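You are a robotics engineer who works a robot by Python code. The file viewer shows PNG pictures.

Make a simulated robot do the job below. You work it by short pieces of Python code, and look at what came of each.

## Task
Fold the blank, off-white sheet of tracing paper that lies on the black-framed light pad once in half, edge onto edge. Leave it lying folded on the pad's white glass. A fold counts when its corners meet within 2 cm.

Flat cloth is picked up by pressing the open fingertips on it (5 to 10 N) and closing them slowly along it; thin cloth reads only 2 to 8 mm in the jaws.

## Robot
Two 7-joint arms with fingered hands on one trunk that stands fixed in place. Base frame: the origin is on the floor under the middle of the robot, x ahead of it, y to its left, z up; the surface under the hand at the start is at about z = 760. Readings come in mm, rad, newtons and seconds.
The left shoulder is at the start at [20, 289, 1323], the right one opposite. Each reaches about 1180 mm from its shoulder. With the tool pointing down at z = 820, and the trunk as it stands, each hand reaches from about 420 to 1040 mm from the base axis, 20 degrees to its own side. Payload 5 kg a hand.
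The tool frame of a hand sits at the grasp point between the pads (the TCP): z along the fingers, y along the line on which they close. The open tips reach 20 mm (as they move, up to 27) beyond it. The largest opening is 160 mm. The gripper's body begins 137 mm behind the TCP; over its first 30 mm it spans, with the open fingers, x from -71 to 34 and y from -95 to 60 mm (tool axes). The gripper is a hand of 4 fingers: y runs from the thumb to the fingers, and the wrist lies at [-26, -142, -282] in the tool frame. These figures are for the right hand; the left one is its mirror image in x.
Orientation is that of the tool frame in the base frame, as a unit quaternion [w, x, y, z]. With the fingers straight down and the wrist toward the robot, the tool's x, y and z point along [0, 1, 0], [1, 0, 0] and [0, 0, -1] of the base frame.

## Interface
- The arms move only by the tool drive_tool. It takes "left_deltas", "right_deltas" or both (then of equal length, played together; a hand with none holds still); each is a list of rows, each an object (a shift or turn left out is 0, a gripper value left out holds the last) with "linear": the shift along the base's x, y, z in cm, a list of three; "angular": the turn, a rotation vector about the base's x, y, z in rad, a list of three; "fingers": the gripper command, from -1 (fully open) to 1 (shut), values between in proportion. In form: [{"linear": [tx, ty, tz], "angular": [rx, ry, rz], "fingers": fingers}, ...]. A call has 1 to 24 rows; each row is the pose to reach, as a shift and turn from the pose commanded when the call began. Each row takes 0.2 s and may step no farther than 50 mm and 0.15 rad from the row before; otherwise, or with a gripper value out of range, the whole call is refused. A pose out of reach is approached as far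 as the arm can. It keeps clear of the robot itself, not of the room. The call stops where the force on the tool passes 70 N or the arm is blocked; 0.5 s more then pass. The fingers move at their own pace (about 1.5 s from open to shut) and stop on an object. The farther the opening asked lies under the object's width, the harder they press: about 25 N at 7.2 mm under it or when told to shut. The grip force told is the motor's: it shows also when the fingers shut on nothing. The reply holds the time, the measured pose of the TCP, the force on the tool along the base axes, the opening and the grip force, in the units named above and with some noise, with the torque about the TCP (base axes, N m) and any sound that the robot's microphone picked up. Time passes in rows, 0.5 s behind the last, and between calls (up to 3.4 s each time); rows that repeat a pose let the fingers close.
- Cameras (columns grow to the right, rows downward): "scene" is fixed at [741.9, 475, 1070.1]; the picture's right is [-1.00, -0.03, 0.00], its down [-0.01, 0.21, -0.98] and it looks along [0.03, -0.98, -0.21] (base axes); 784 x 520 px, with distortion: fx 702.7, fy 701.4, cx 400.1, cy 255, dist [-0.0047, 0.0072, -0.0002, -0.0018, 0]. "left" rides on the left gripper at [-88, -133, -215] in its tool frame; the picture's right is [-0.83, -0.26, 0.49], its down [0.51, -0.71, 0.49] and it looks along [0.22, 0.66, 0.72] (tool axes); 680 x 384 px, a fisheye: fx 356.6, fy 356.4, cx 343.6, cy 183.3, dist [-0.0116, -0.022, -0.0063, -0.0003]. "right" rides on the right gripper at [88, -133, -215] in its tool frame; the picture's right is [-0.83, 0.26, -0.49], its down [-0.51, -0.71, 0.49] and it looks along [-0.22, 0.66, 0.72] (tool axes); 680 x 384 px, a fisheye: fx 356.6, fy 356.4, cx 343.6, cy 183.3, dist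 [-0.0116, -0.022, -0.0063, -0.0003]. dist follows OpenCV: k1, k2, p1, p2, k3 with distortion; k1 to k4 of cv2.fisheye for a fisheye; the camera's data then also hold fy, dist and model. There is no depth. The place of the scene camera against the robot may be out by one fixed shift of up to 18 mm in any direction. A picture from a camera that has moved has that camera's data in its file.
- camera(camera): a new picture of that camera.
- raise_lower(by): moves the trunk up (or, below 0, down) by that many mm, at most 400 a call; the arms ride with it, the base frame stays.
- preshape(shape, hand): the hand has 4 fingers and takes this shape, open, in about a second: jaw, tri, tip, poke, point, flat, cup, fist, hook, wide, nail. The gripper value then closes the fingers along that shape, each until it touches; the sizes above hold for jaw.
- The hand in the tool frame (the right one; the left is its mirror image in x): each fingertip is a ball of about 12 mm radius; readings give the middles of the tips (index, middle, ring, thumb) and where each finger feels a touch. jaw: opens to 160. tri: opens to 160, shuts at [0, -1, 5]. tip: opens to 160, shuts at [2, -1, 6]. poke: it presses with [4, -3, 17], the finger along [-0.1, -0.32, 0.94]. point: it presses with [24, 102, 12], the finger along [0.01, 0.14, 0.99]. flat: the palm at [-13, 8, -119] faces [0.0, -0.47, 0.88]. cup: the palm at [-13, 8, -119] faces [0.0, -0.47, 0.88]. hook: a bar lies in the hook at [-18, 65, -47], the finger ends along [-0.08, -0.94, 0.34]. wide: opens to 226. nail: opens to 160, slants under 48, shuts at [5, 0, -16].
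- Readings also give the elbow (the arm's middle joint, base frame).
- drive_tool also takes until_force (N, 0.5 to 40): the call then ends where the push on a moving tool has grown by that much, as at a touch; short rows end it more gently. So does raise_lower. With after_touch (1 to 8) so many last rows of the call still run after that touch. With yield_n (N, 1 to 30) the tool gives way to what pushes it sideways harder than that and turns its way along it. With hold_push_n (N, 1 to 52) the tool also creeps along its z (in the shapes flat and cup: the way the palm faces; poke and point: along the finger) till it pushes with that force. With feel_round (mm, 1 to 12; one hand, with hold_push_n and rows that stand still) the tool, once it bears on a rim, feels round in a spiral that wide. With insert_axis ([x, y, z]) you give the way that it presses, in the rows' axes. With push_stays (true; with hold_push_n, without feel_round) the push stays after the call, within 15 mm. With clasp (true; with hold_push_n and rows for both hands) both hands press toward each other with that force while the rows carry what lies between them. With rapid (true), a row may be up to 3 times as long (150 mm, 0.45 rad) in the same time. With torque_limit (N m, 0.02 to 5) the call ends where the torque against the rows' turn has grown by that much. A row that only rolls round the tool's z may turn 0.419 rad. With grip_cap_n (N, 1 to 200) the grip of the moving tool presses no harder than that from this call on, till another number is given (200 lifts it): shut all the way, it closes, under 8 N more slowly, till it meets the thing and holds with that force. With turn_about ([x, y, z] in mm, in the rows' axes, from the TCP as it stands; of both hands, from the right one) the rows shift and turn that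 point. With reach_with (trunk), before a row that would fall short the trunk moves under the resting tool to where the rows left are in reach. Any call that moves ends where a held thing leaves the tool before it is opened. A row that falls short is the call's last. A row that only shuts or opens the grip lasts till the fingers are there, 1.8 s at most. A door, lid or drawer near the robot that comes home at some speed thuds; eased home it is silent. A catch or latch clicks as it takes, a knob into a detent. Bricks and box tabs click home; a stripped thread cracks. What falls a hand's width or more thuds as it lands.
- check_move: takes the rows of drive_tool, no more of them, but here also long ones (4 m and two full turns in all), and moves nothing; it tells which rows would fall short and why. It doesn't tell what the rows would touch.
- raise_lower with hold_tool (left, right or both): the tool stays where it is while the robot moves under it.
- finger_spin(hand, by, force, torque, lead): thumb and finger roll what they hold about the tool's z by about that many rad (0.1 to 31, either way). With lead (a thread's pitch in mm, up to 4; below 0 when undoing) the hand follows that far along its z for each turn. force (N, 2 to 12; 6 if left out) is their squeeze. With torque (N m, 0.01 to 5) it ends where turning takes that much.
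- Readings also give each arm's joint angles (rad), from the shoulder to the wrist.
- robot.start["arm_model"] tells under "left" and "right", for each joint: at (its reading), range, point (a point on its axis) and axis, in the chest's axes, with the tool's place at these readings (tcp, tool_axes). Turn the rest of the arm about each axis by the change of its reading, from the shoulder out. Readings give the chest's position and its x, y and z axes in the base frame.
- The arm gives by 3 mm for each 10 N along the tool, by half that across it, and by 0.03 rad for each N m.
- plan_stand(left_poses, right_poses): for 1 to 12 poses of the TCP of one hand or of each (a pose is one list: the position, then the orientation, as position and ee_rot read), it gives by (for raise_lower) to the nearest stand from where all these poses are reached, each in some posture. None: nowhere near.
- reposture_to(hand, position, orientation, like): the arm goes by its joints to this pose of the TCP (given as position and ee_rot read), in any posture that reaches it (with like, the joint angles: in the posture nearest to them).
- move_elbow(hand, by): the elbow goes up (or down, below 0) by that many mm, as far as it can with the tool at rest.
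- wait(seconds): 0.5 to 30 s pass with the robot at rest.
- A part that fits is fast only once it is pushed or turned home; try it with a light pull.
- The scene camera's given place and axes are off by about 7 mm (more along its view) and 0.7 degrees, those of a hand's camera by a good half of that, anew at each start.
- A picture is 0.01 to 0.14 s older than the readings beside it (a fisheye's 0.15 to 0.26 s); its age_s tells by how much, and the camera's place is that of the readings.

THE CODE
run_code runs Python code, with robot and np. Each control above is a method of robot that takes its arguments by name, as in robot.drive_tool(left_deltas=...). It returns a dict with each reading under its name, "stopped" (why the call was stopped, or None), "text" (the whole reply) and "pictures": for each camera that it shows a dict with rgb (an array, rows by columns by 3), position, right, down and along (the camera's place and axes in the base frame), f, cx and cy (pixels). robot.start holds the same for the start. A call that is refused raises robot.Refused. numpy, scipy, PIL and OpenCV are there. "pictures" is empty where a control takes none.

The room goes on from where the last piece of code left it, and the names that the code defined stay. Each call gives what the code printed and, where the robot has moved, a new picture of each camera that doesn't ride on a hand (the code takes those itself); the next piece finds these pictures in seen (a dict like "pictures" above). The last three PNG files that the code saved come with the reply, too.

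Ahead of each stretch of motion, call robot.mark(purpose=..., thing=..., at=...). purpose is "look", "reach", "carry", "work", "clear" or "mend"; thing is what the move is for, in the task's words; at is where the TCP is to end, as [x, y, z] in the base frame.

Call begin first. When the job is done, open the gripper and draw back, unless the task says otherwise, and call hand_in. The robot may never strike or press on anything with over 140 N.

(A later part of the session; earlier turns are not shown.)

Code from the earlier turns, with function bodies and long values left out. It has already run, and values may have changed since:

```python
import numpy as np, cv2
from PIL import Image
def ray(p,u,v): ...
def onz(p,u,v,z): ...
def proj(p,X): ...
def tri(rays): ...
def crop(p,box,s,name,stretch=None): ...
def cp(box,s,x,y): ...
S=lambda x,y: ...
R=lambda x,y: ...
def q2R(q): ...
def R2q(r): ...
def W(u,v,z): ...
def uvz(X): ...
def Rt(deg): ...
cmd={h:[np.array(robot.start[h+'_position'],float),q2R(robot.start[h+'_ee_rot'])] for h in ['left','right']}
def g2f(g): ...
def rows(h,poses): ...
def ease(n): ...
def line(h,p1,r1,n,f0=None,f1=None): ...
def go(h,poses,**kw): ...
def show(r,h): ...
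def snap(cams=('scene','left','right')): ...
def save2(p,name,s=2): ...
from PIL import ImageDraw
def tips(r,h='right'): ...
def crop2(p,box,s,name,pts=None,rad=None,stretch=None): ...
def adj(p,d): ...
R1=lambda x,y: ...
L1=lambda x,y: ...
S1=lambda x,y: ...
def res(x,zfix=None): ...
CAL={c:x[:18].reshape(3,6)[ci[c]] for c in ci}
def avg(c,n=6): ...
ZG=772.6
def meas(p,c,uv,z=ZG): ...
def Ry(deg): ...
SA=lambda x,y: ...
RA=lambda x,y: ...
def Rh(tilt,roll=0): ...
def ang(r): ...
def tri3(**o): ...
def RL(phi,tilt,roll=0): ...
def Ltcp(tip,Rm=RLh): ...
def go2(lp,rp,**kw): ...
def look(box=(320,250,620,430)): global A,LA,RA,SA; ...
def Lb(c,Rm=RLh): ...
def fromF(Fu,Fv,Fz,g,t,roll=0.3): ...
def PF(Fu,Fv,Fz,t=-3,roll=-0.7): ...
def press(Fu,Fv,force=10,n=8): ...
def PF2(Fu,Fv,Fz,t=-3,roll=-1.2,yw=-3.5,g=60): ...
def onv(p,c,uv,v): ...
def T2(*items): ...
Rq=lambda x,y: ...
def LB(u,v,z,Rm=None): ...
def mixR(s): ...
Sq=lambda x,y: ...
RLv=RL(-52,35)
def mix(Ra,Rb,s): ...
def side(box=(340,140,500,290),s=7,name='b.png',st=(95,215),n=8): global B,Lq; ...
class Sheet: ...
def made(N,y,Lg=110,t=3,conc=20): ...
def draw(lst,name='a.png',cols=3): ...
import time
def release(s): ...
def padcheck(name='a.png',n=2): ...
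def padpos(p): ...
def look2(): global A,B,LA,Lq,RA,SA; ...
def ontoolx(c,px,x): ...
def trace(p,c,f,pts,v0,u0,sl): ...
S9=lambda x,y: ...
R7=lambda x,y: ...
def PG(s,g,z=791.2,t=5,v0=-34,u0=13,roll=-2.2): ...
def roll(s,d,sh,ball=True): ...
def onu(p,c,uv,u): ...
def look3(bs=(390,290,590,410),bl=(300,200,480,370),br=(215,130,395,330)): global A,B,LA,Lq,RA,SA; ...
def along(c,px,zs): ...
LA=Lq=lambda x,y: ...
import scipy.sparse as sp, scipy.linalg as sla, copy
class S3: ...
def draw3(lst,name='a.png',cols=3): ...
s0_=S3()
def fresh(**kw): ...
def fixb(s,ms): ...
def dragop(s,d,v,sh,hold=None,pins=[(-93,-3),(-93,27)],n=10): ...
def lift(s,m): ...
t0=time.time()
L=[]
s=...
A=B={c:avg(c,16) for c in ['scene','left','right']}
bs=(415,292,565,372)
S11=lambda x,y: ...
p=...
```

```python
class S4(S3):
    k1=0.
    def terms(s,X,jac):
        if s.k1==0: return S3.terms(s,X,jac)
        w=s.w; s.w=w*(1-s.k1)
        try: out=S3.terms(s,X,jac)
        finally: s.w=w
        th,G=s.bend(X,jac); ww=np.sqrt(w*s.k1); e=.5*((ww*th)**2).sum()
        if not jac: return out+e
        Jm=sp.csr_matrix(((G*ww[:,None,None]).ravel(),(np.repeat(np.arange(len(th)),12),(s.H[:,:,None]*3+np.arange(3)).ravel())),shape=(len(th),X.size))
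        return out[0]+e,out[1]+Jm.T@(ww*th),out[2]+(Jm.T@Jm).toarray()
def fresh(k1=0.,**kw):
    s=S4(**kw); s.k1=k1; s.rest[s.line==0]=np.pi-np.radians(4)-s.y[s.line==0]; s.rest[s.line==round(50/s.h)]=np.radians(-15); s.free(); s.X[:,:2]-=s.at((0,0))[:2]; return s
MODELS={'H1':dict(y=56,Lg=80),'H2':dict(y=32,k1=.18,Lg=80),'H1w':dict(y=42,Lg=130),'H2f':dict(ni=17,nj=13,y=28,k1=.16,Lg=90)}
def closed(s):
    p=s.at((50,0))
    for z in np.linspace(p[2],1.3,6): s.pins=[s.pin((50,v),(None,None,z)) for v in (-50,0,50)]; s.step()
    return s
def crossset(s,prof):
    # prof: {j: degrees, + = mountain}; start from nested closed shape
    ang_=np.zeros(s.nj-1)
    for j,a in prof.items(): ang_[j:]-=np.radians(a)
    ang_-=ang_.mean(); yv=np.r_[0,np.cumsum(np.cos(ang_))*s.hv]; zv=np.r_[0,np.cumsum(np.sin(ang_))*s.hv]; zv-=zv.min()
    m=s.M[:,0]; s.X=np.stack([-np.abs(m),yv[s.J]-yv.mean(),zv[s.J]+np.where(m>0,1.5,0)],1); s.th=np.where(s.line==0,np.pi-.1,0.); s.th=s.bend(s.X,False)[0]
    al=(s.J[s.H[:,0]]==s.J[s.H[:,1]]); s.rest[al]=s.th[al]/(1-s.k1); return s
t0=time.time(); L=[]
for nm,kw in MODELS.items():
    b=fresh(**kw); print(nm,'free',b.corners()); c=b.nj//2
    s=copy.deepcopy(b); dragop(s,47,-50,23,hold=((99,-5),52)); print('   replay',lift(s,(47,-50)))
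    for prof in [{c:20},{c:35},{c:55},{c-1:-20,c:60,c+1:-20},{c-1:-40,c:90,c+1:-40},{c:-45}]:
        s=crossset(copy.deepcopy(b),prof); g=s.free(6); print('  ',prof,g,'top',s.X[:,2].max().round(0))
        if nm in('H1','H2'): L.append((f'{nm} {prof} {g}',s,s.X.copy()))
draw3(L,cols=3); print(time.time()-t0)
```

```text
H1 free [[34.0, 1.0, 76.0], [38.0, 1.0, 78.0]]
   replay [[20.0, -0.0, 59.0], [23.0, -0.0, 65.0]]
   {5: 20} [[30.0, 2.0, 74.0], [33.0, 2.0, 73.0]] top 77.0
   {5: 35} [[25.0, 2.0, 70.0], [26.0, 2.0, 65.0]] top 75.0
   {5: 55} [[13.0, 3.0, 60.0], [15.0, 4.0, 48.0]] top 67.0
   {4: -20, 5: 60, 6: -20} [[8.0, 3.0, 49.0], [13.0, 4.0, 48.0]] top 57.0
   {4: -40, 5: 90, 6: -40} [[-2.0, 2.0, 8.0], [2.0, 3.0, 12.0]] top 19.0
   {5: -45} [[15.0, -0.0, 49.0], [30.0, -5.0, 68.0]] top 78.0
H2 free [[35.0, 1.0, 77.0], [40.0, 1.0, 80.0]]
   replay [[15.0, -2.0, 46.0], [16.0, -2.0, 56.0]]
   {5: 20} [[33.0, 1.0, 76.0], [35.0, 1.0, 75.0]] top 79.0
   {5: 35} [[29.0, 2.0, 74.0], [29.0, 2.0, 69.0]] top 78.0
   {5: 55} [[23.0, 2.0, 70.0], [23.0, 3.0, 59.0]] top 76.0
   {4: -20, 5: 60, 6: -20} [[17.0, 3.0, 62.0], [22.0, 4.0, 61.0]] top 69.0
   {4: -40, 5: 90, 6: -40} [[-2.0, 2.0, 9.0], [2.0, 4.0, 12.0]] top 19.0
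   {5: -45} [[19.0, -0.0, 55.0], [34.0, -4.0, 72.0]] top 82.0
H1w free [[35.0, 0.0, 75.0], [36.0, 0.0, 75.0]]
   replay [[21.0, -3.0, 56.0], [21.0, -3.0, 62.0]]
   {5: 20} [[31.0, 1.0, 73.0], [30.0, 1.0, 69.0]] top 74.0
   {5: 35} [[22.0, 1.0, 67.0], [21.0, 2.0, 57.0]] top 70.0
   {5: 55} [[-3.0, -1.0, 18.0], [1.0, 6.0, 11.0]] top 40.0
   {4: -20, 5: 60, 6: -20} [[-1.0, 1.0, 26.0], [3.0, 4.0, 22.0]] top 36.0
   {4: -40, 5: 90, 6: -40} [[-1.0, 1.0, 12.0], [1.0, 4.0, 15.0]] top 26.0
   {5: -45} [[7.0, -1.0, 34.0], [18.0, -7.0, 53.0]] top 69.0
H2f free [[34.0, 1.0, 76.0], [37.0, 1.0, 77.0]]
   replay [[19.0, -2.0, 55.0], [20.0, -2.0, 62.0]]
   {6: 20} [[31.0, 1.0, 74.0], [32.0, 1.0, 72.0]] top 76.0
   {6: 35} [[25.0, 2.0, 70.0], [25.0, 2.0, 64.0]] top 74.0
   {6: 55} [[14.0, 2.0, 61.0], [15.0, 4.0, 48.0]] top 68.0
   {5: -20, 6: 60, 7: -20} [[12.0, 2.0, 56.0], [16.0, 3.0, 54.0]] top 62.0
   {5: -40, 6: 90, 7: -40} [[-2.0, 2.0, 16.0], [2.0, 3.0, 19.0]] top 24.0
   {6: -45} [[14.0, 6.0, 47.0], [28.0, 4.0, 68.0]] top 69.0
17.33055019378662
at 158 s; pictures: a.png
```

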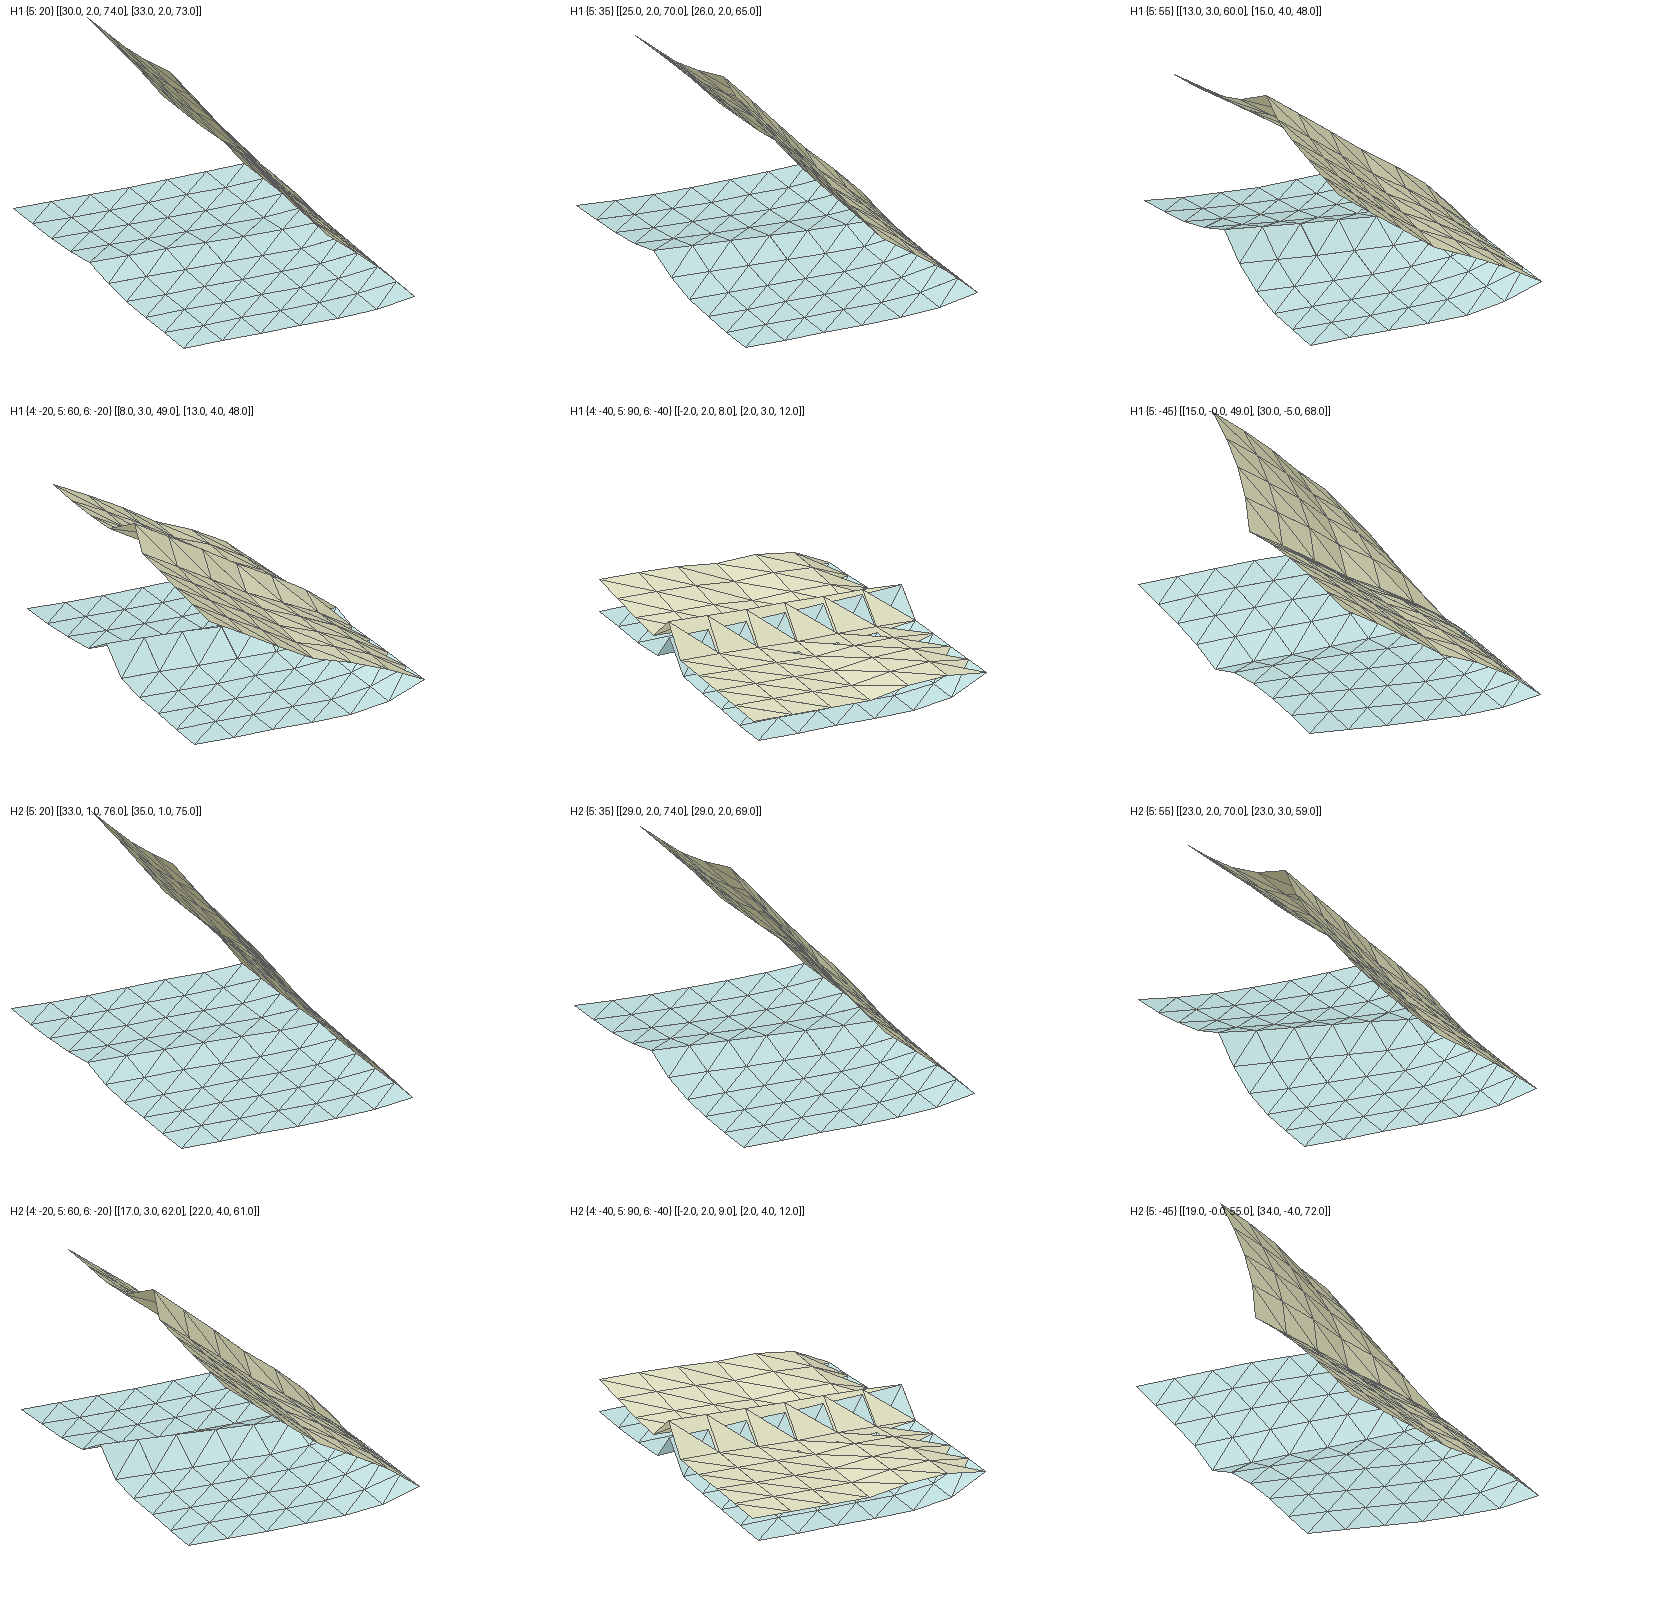

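```python
YW=1.5
robot.mark(purpose='work',thing='press the whole fold of the tracing paper flat',at=[float(x) for x in PF2(54,9,787,t=-5,roll=-4,yw=YW,g=60)[0]])
path=[(-56,31,818,-10,-2,-4.3,100),(-54,29,836,-10,-2,-4,98),(-48,26,855,-9,-2.3,-3,92),(-34,22,869,-8,-2.6,-2,84),(-12,17,873,-7,-3,-1,76),(12,12,866,-6,-3.4,0,68),(30,10,850,-5,-3.8,1,60),(41,9,831,-5,-4,YW,60),(47,9,815,-5,-4,YW,60),(51,9,803,-5,-4,YW,60),(53,9,796,-5,-4,YW,60),(54,9,792,-5,-4,YW,60)]
rp=[PF2(u,v,z,t=t,roll=ro,yw=y,g=g) for u,v,z,t,ro,y,g in path]
lb=[(25,-52,851),(27,-52,852),(30,-52,852),(33,-52,852),(36,-52,851),(39,-52,849),(42,-52,846),(45,-52,842),(48,-52,837),(50,-52,832),(52,-52,828),(53,-52,825)]
r=go2([LB(*b,RLv) for b in lb],rp); ang(r)
look3(bs=(380,280,600,410),bl=(260,190,460,370),br=(195,130,415,350))
```

```text
t 160.5 stopped None uvz [ 46.9 -57.2 828.4] F [0.2, -0.9, 0.0] T [-0.02, -0.03, -0.01] gap 0.2 grip 0.1
 tips tool [[-4.8, 0.4, 5.1], [16.2, -6.8, -74.4], [45.1, -11.4, -85.8], [-9.9, -5.4, -65.9]]
 tips uvz [[52.1, -54.6, 824.5], [24.4, -103.0, 885.3], [-5.6, -109.6, 891.8], [51.1, -100.4, 879.3]]
t 160.5 stopped None uvz [ 95.4  10.1 800.9] F [0.5, 0.6, 0.8] T [-0.01, -0.01, -0.02] gap 59.8 grip 0.1
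 tips tool [[9.6, 42.4, 6.0], [-19.1, 42.3, 5.8], [-47.5, 43.0, 0.8], [0.0, -43.2, 5.7]]
 tips uvz [[54.1, -1.6, 791.9], [53.2, 27.1, 790.0], [51.1, 55.7, 792.9], [138.9, 11.4, 799.1]]
tilt -5.22 roll -4.00 | torque V 0.000 U 0.014 | force U -0.8 V -0.1 Z 0.8
at 160 s; pictures: scene, a.png, b.png, c.png
```

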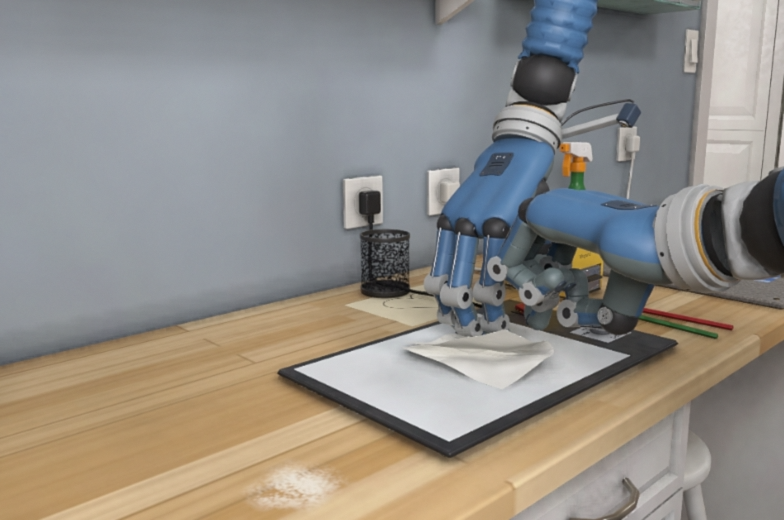

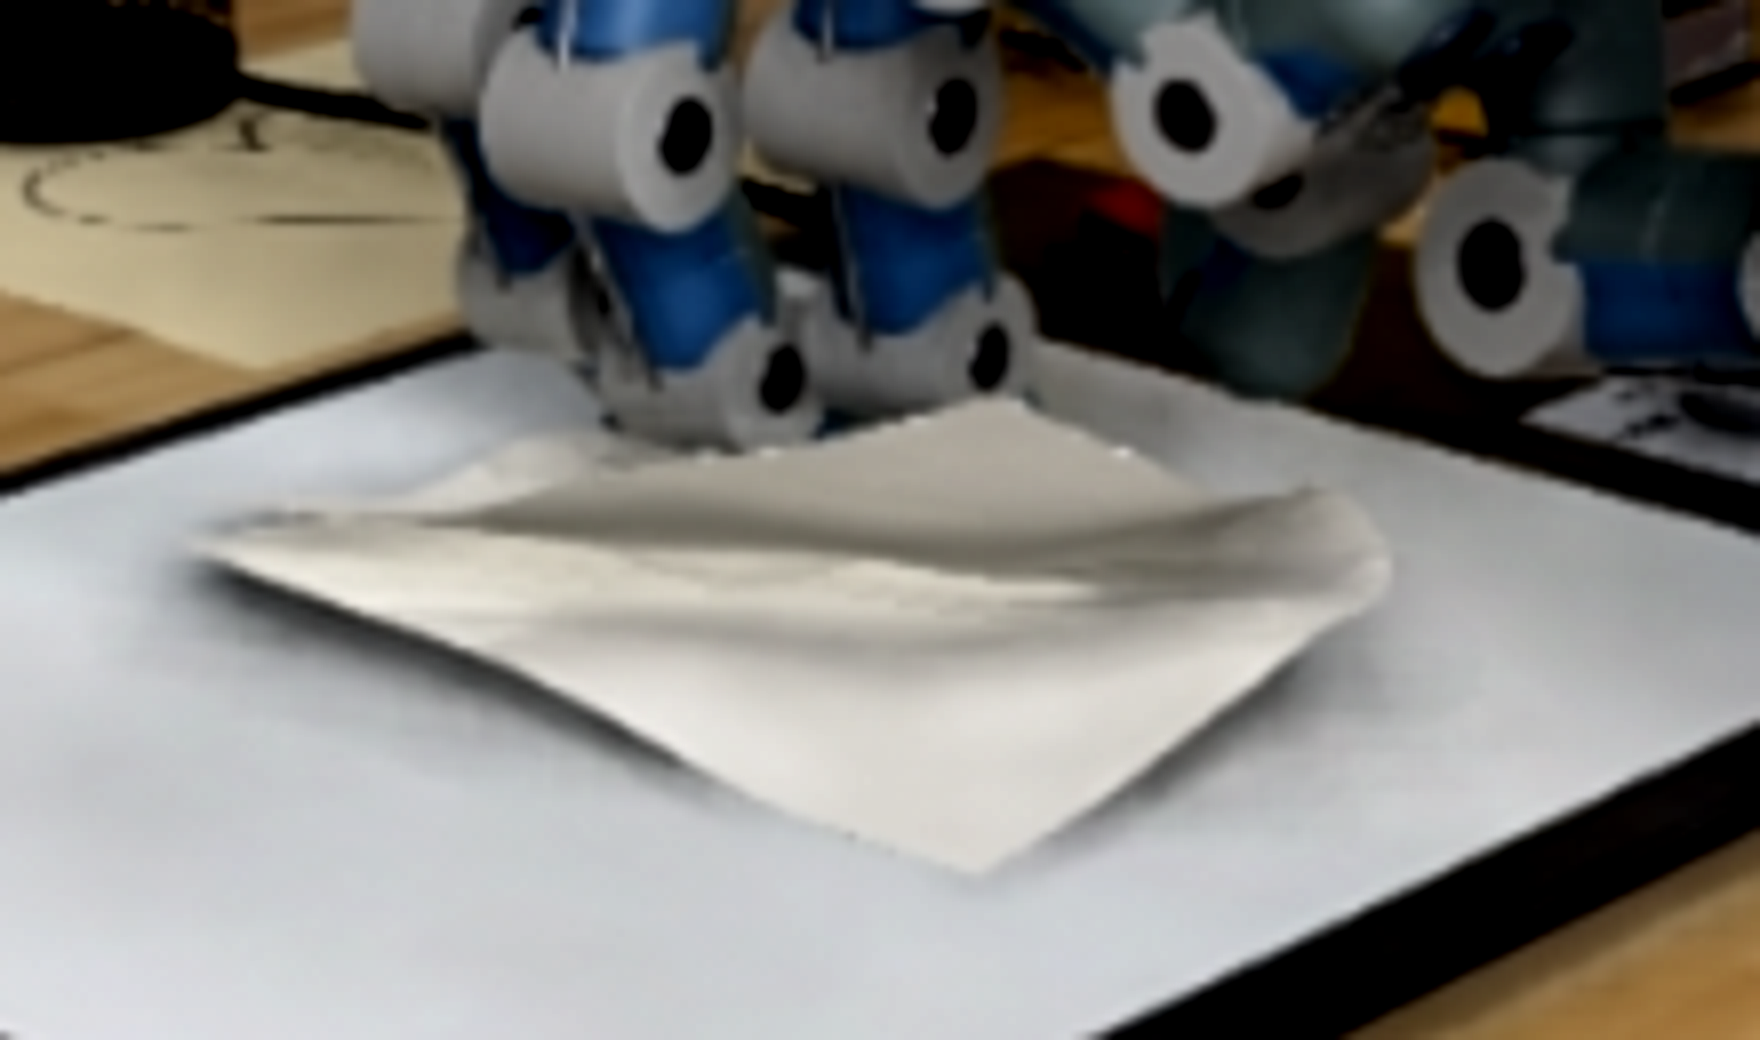

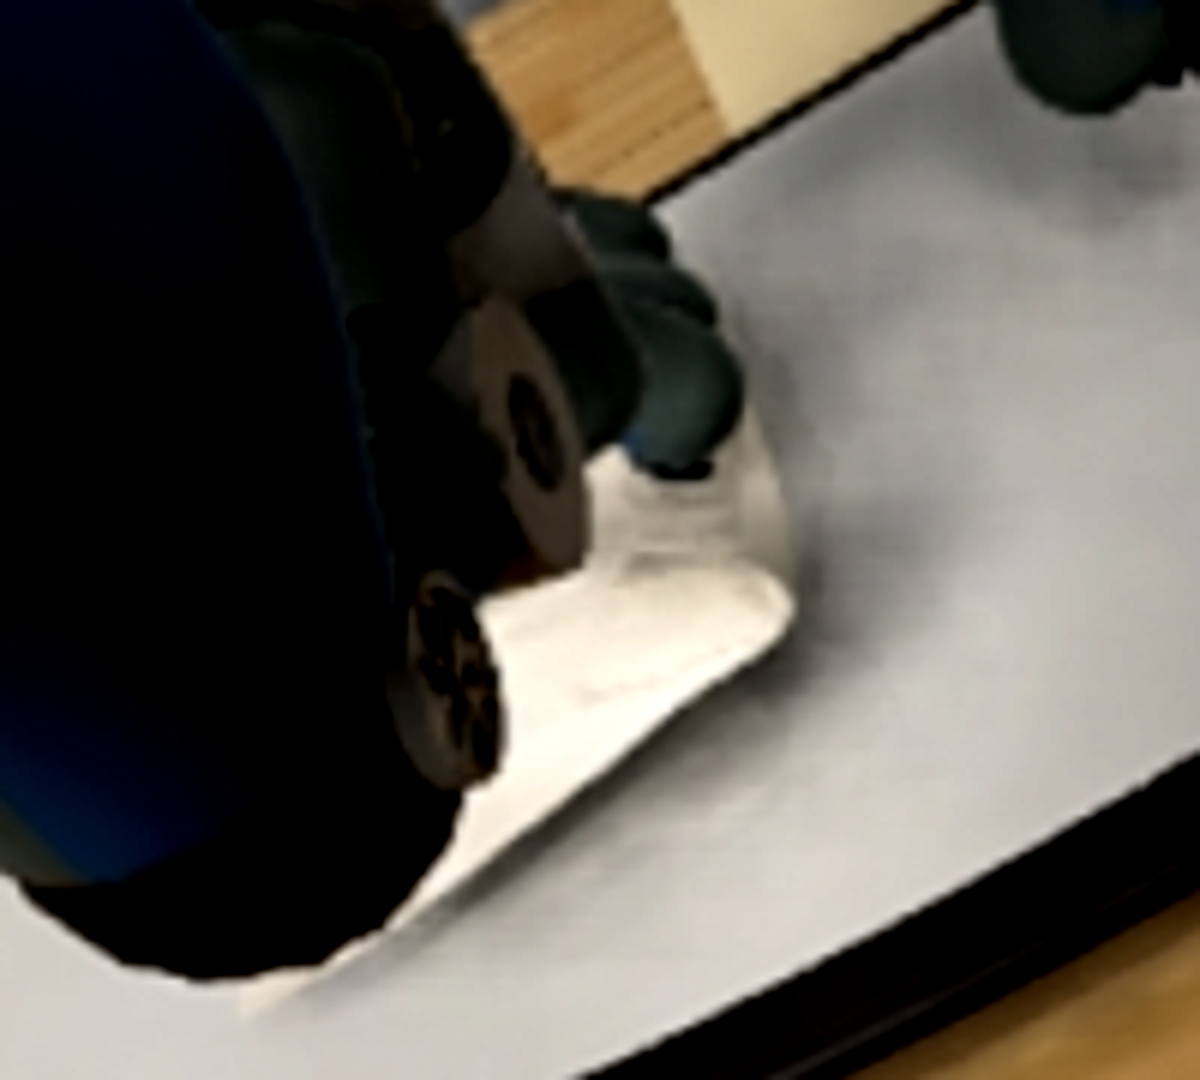

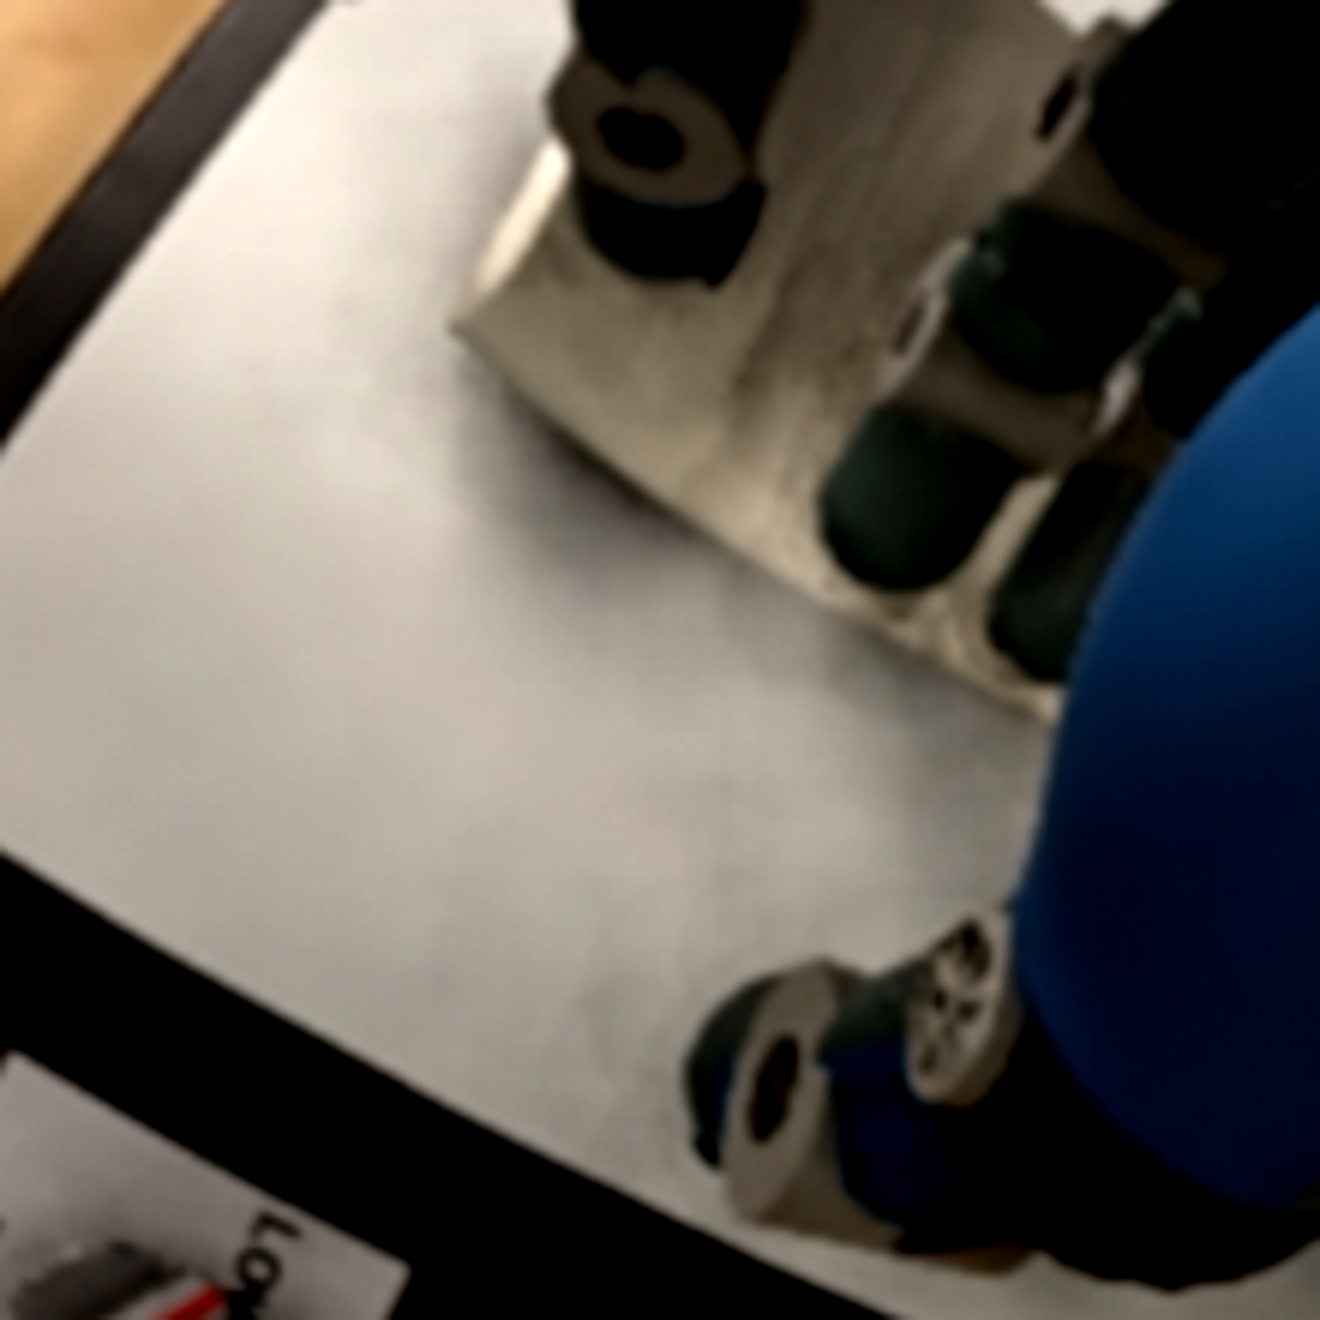

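```python
import inspect
look3()
```

```text
at 160 s; pictures: a.png, b.png, c.png
```

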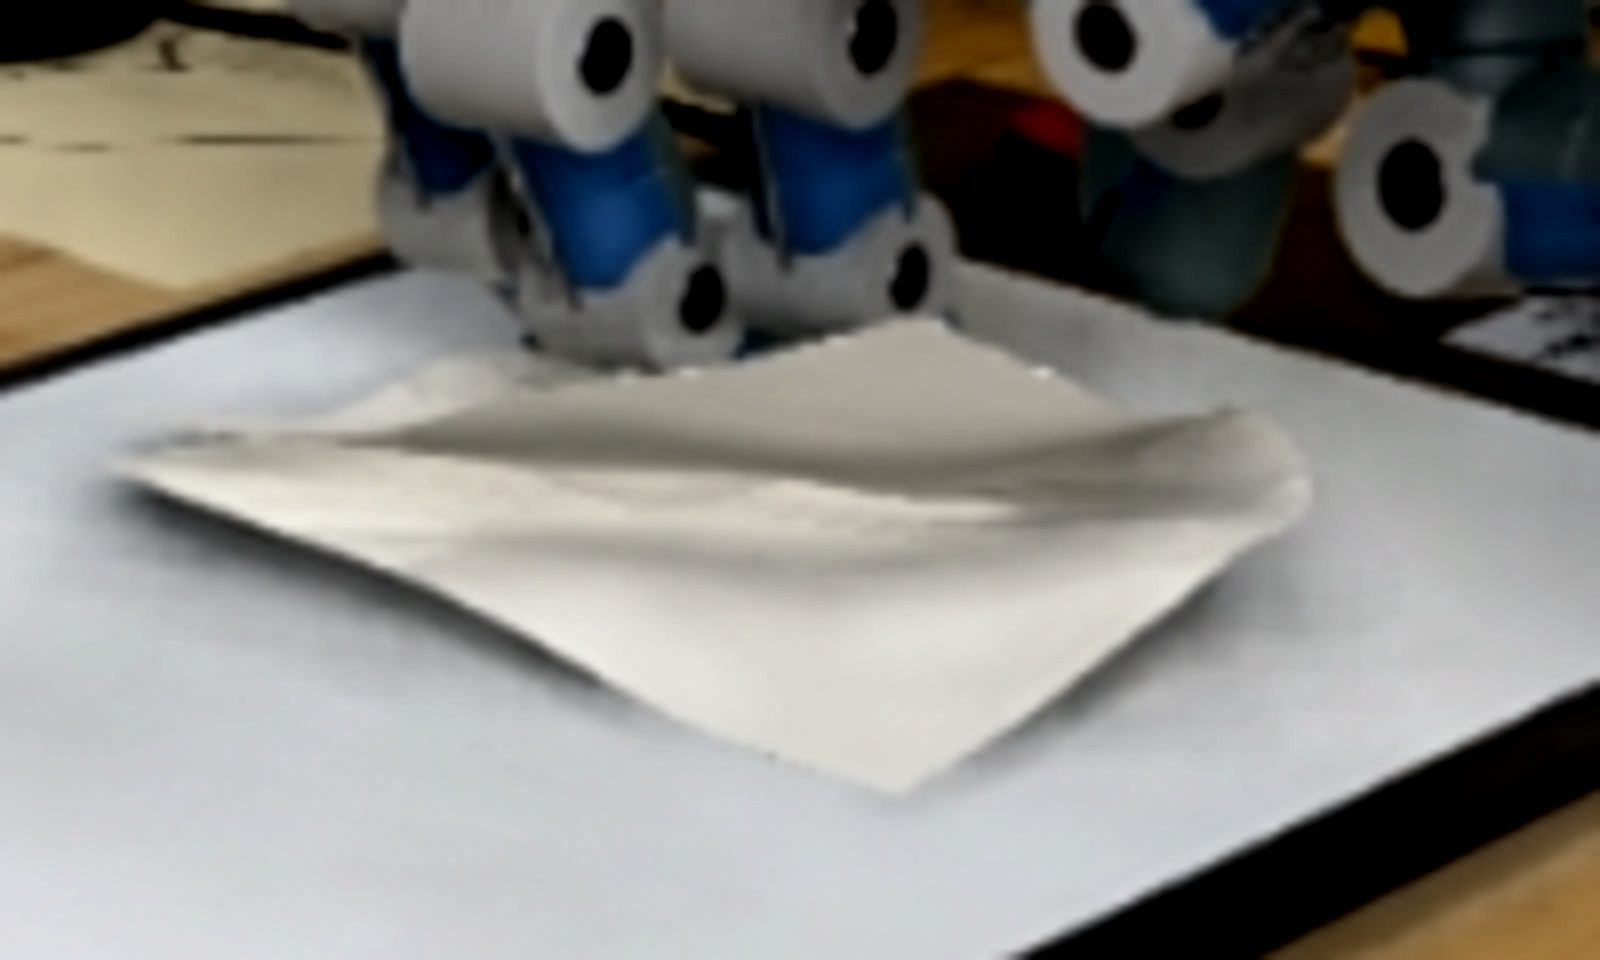

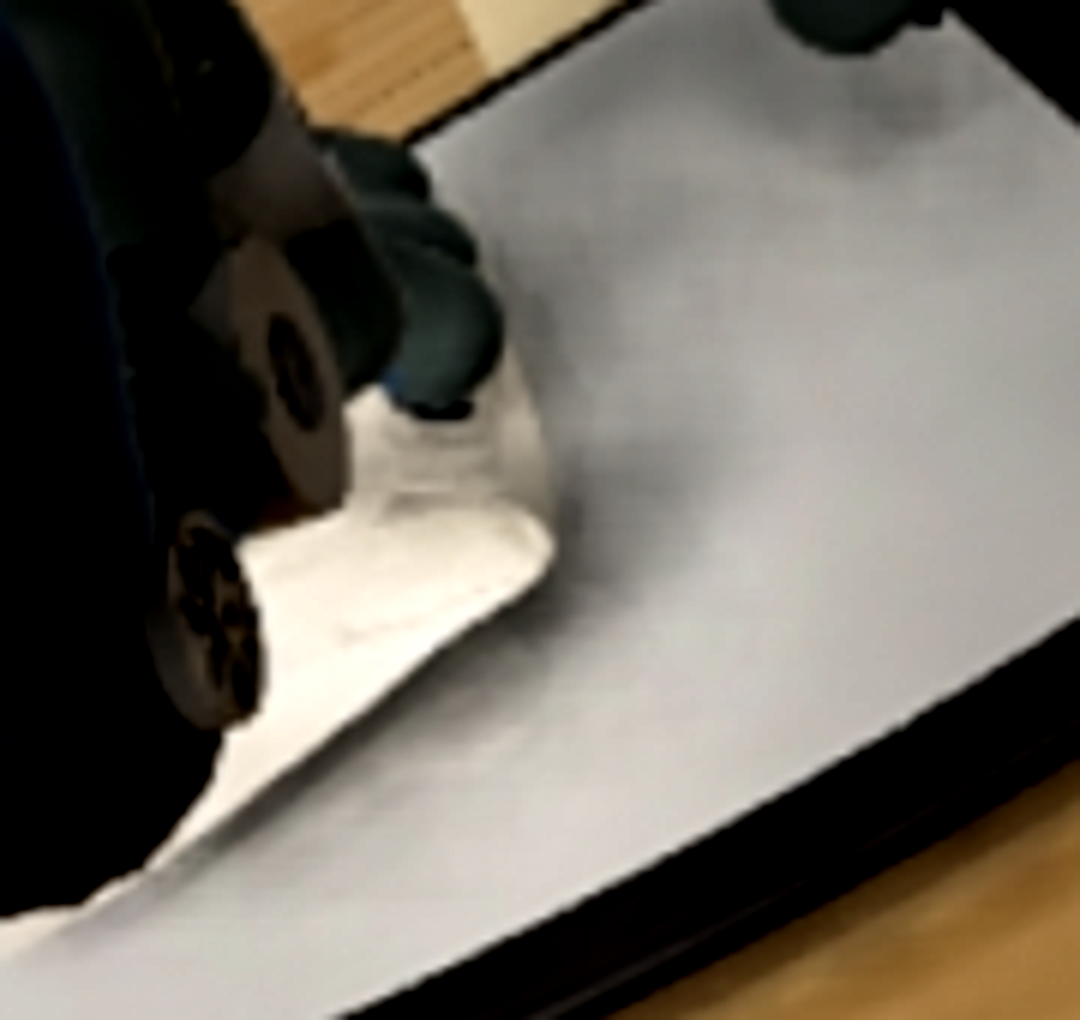

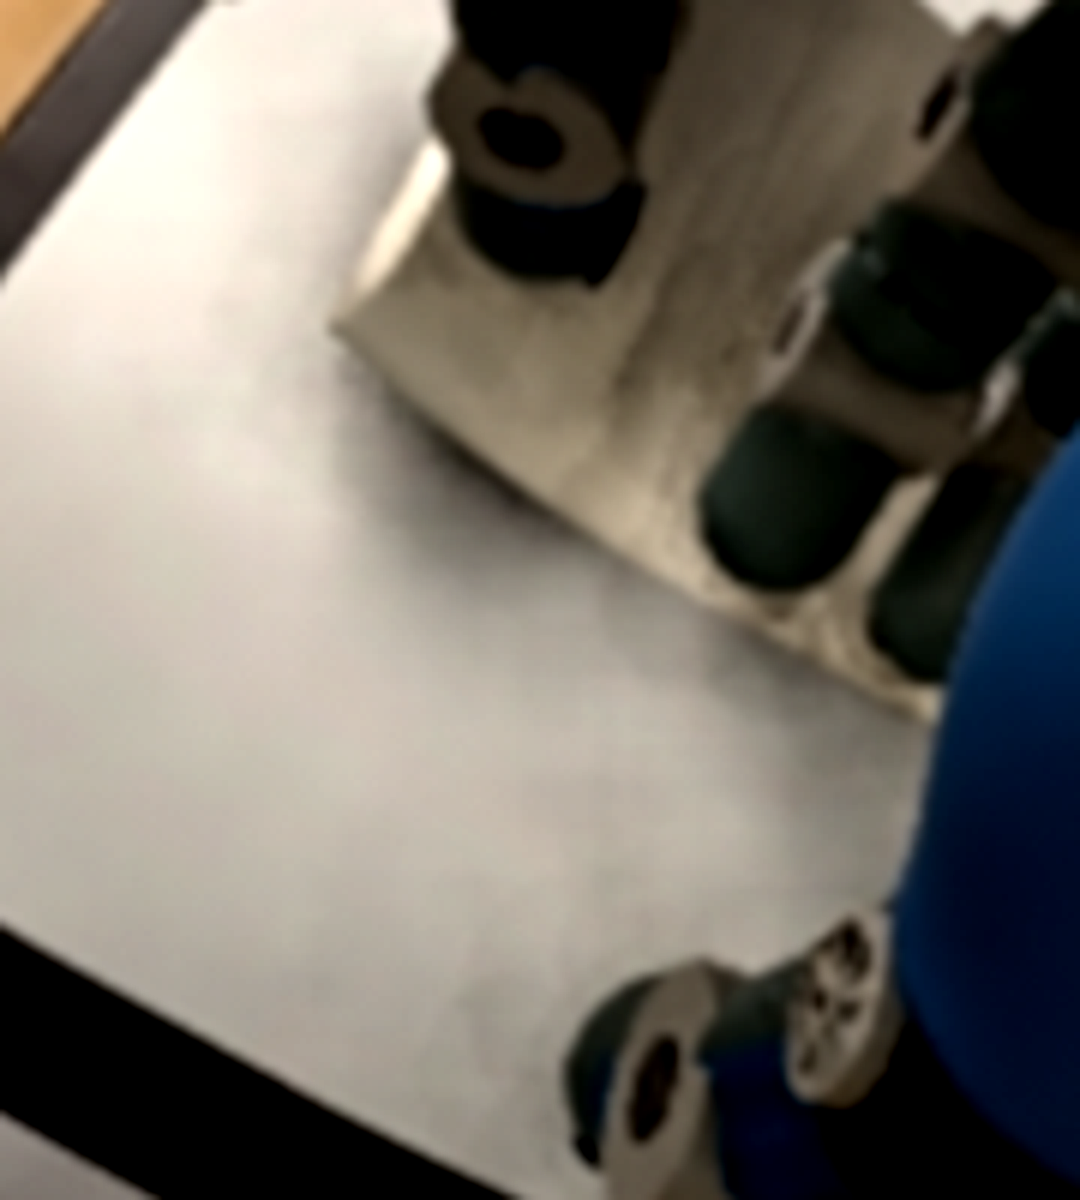

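```python
for c,n in (('scene','a.png'),('left','b.png'),('right','c.png')):
    im=Image.fromarray(np.clip(A[c]['rgb'],0,255).astype(np.uint8)); im=im.resize((im.width*2,im.height*2),Image.BICUBIC); im.save(n)
print(cmd)
```

```text
{'left': [array([ 617.72151086, -270.97707941,  828.14523784]), Rotation.from_matrix(array([[ 7.88010754e-01,  5.04320356e-01,  3.53128915e-01],
                            [ 6.15661475e-01, -6.45500620e-01, -4.51984400e-01],
                            [ 2.77555756e-17,  5.73576436e-01, -8.19152044e-01]]))], 'right': [array([ 630.3310824 , -352.35206455,  801.16082012]), Rotation.from_matrix(array([[-0.7236074 ,  0.68132514, -0.11040107],
                            [ 0.68667778,  0.72679908, -0.01538607],
                            [ 0.06975647, -0.08694344, -0.99376802]]))]}
at 160 s; pictures: a.png, b.png, c.png
```

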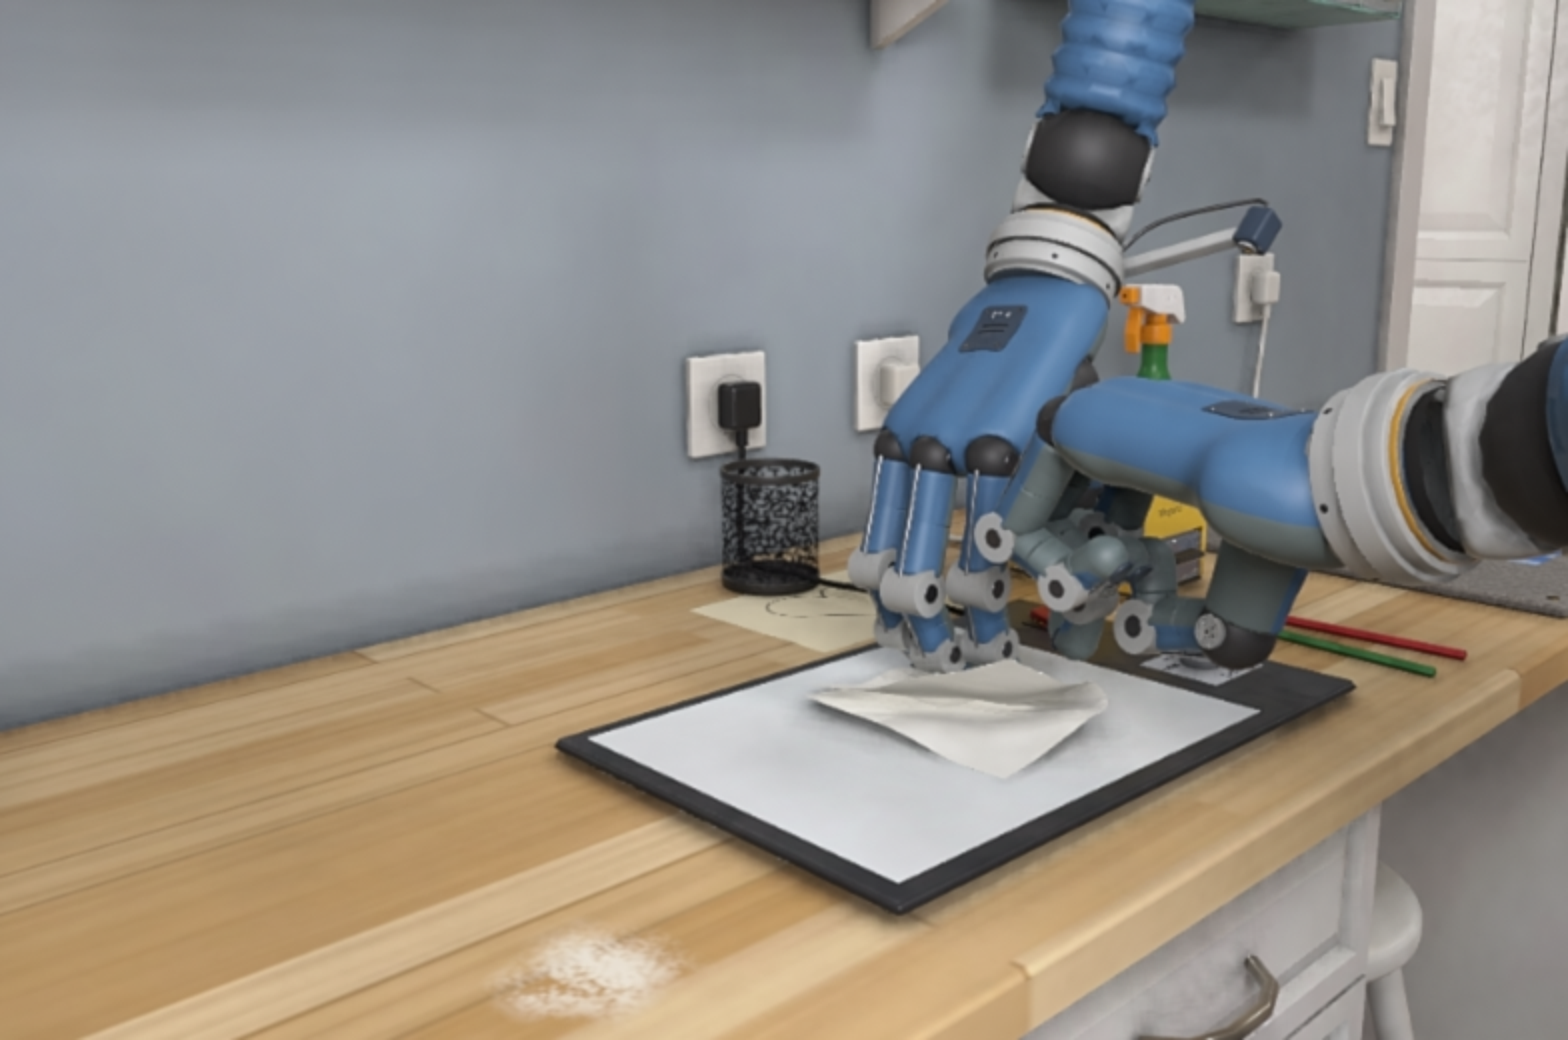

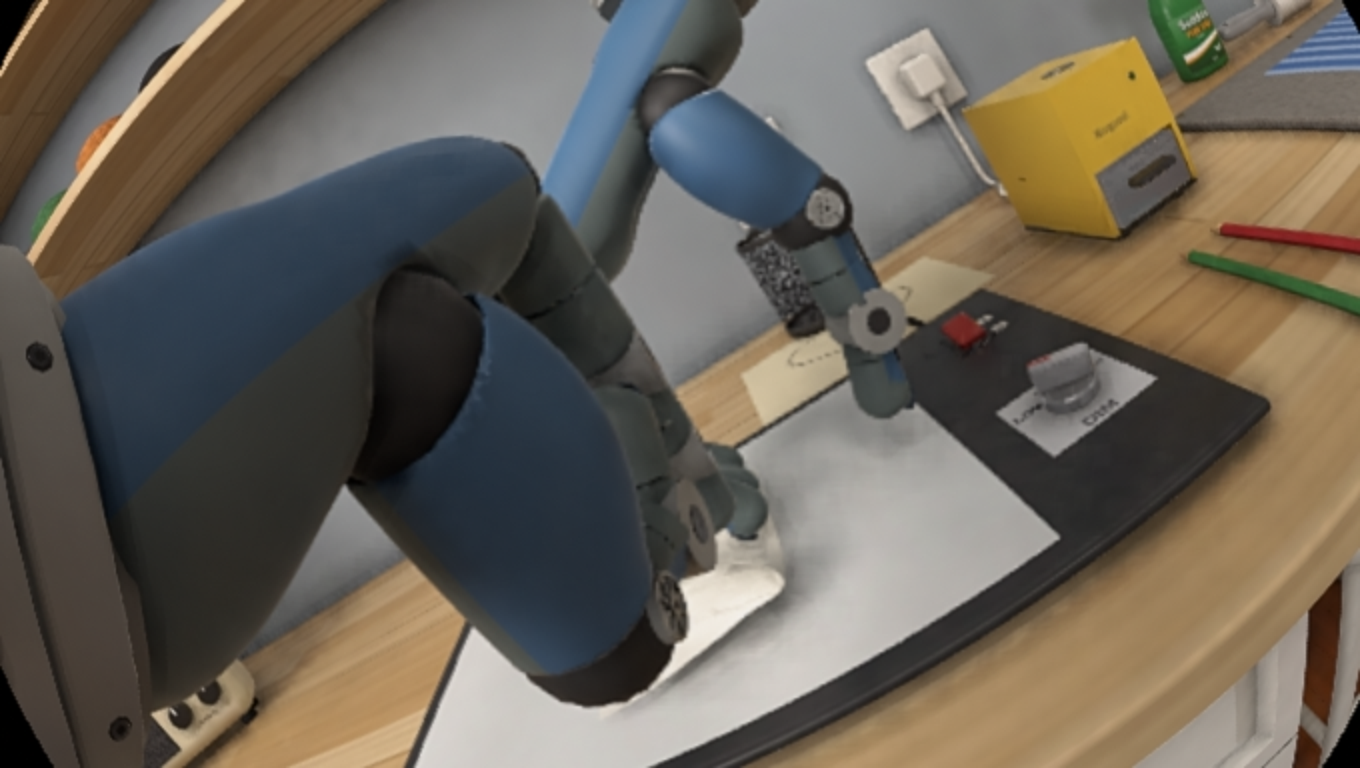

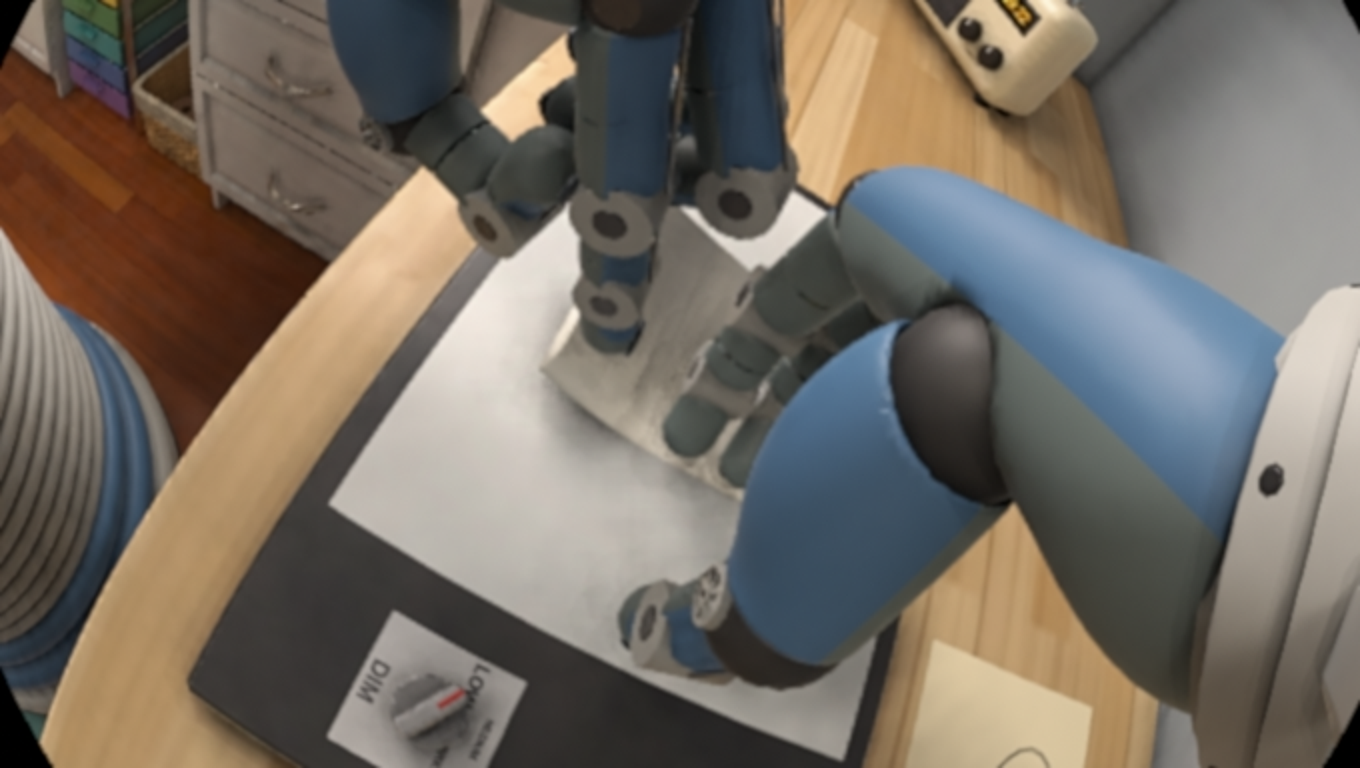

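```python
print('apex near',tri3(scene=(1305,490),left=(552,548),right=(335,325)))
print('ridge near',tri3(scene=(1235,412),left=(515,505)))
print('bottom near corner',uvz(meas(A['scene'],'scene',SA(897,795))))
print('flap near corner',onv(A['scene'],'scene',SA(920,320),-70),onv(A['scene'],'scene',SA(920,320),-60))
for z in (772.6,780,785): print('far corners',uvz(meas(A['scene'],'scene',SA(110,465),z)),uvz(meas(A['scene'],'scene',SA(185,435),z+8)))
for xy in [(552,548),(540,520),(515,505),(470,500),(420,500),(380,505),(340,515),(250,540)]: print(xy,onv(A['left'],'left',LA(*xy),-68))
for xy in [(540,575),(480,615),(400,680),(300,760),(200,835),(140,880)]: print(xy,onv(A['left'],'left',LA(*xy),-68))
for xy in [(335,325),(420,400),(520,480),(620,550),(720,610),(820,665),(930,720)]: print(xy,[uvz(meas(A['right'],'right',RA(*xy),z)).round().tolist() for z in (776,785,792)])
```

```text
apex near (array([ 64.3, -67.7, 788.2]), [0.9, 1.2, 0.6])
ridge near (array([ 63. , -57.6, 794.2]), [4.1, 4.1])
bottom near corner [-31.7 -70.1 772.6]
flap near corner [-29.6 -70.  836.8] [-16.5 -60.  831.3]
far corners [-17.   91.4 772.6] [-15.3  77.1 780.6]
far corners [-31.2  76.8 780. ] [-29.9  62.3 788. ]
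far corners [-40.8  66.9 785. ] [-39.9  52.4 793. ]
(552, 548) [ 64.9 -68.  787.2]
(540, 520) [ 65.8 -68.  791.6]
(515, 505) [ 64.3 -68.  795.3]
(470, 500) [ 60.1 -68.  799.2]
(420, 500) [ 55.1 -68.  802.8]
(380, 505) [ 50.7 -68.  805. ]
(340, 515) [ 45.9 -68.  806.6]
(250, 540) [ 34.9 -68.  809.9]
(540, 575) [ 61.7 -68.  784.6]
(480, 615) [ 52.4 -68.  783.9]
(400, 680) [ 38.9 -68.  781.2]
(300, 760) [ 21.4 -68.  777.7]
(200, 835) [  3.5 -68.  774.4]
(140, 880) [ -7.8 -68.  772.2]
(335, 325) [[56.0, -68.0, 776.0], [62.0, -68.0, 785.0], [66.0, -68.0, 792.0]]
(420, 400) [[60.0, -53.0, 776.0], [65.0, -53.0, 785.0], [70.0, -53.0, 792.0]]
(520, 480) [[63.0, -35.0, 776.0], [69.0, -36.0, 785.0], [73.0, -36.0, 792.0]]
(620, 550) [[66.0, -18.0, 776.0], [71.0, -19.0, 785.0], [75.0, -20.0, 792.0]]
(720, 610) [[66.0, -1.0, 776.0], [71.0, -3.0, 785.0], [75.0, -5.0, 792.0]]
(820, 665) [[66.0, 15.0, 776.0], [72.0, 13.0, 785.0], [76.0, 11.0, 792.0]]
(930, 720) [[66.0, 34.0, 776.0], [71.0, 31.0, 785.0], [75.0, 28.0, 792.0]]
at 160 s; pictures: none, as the robot has not moved
```

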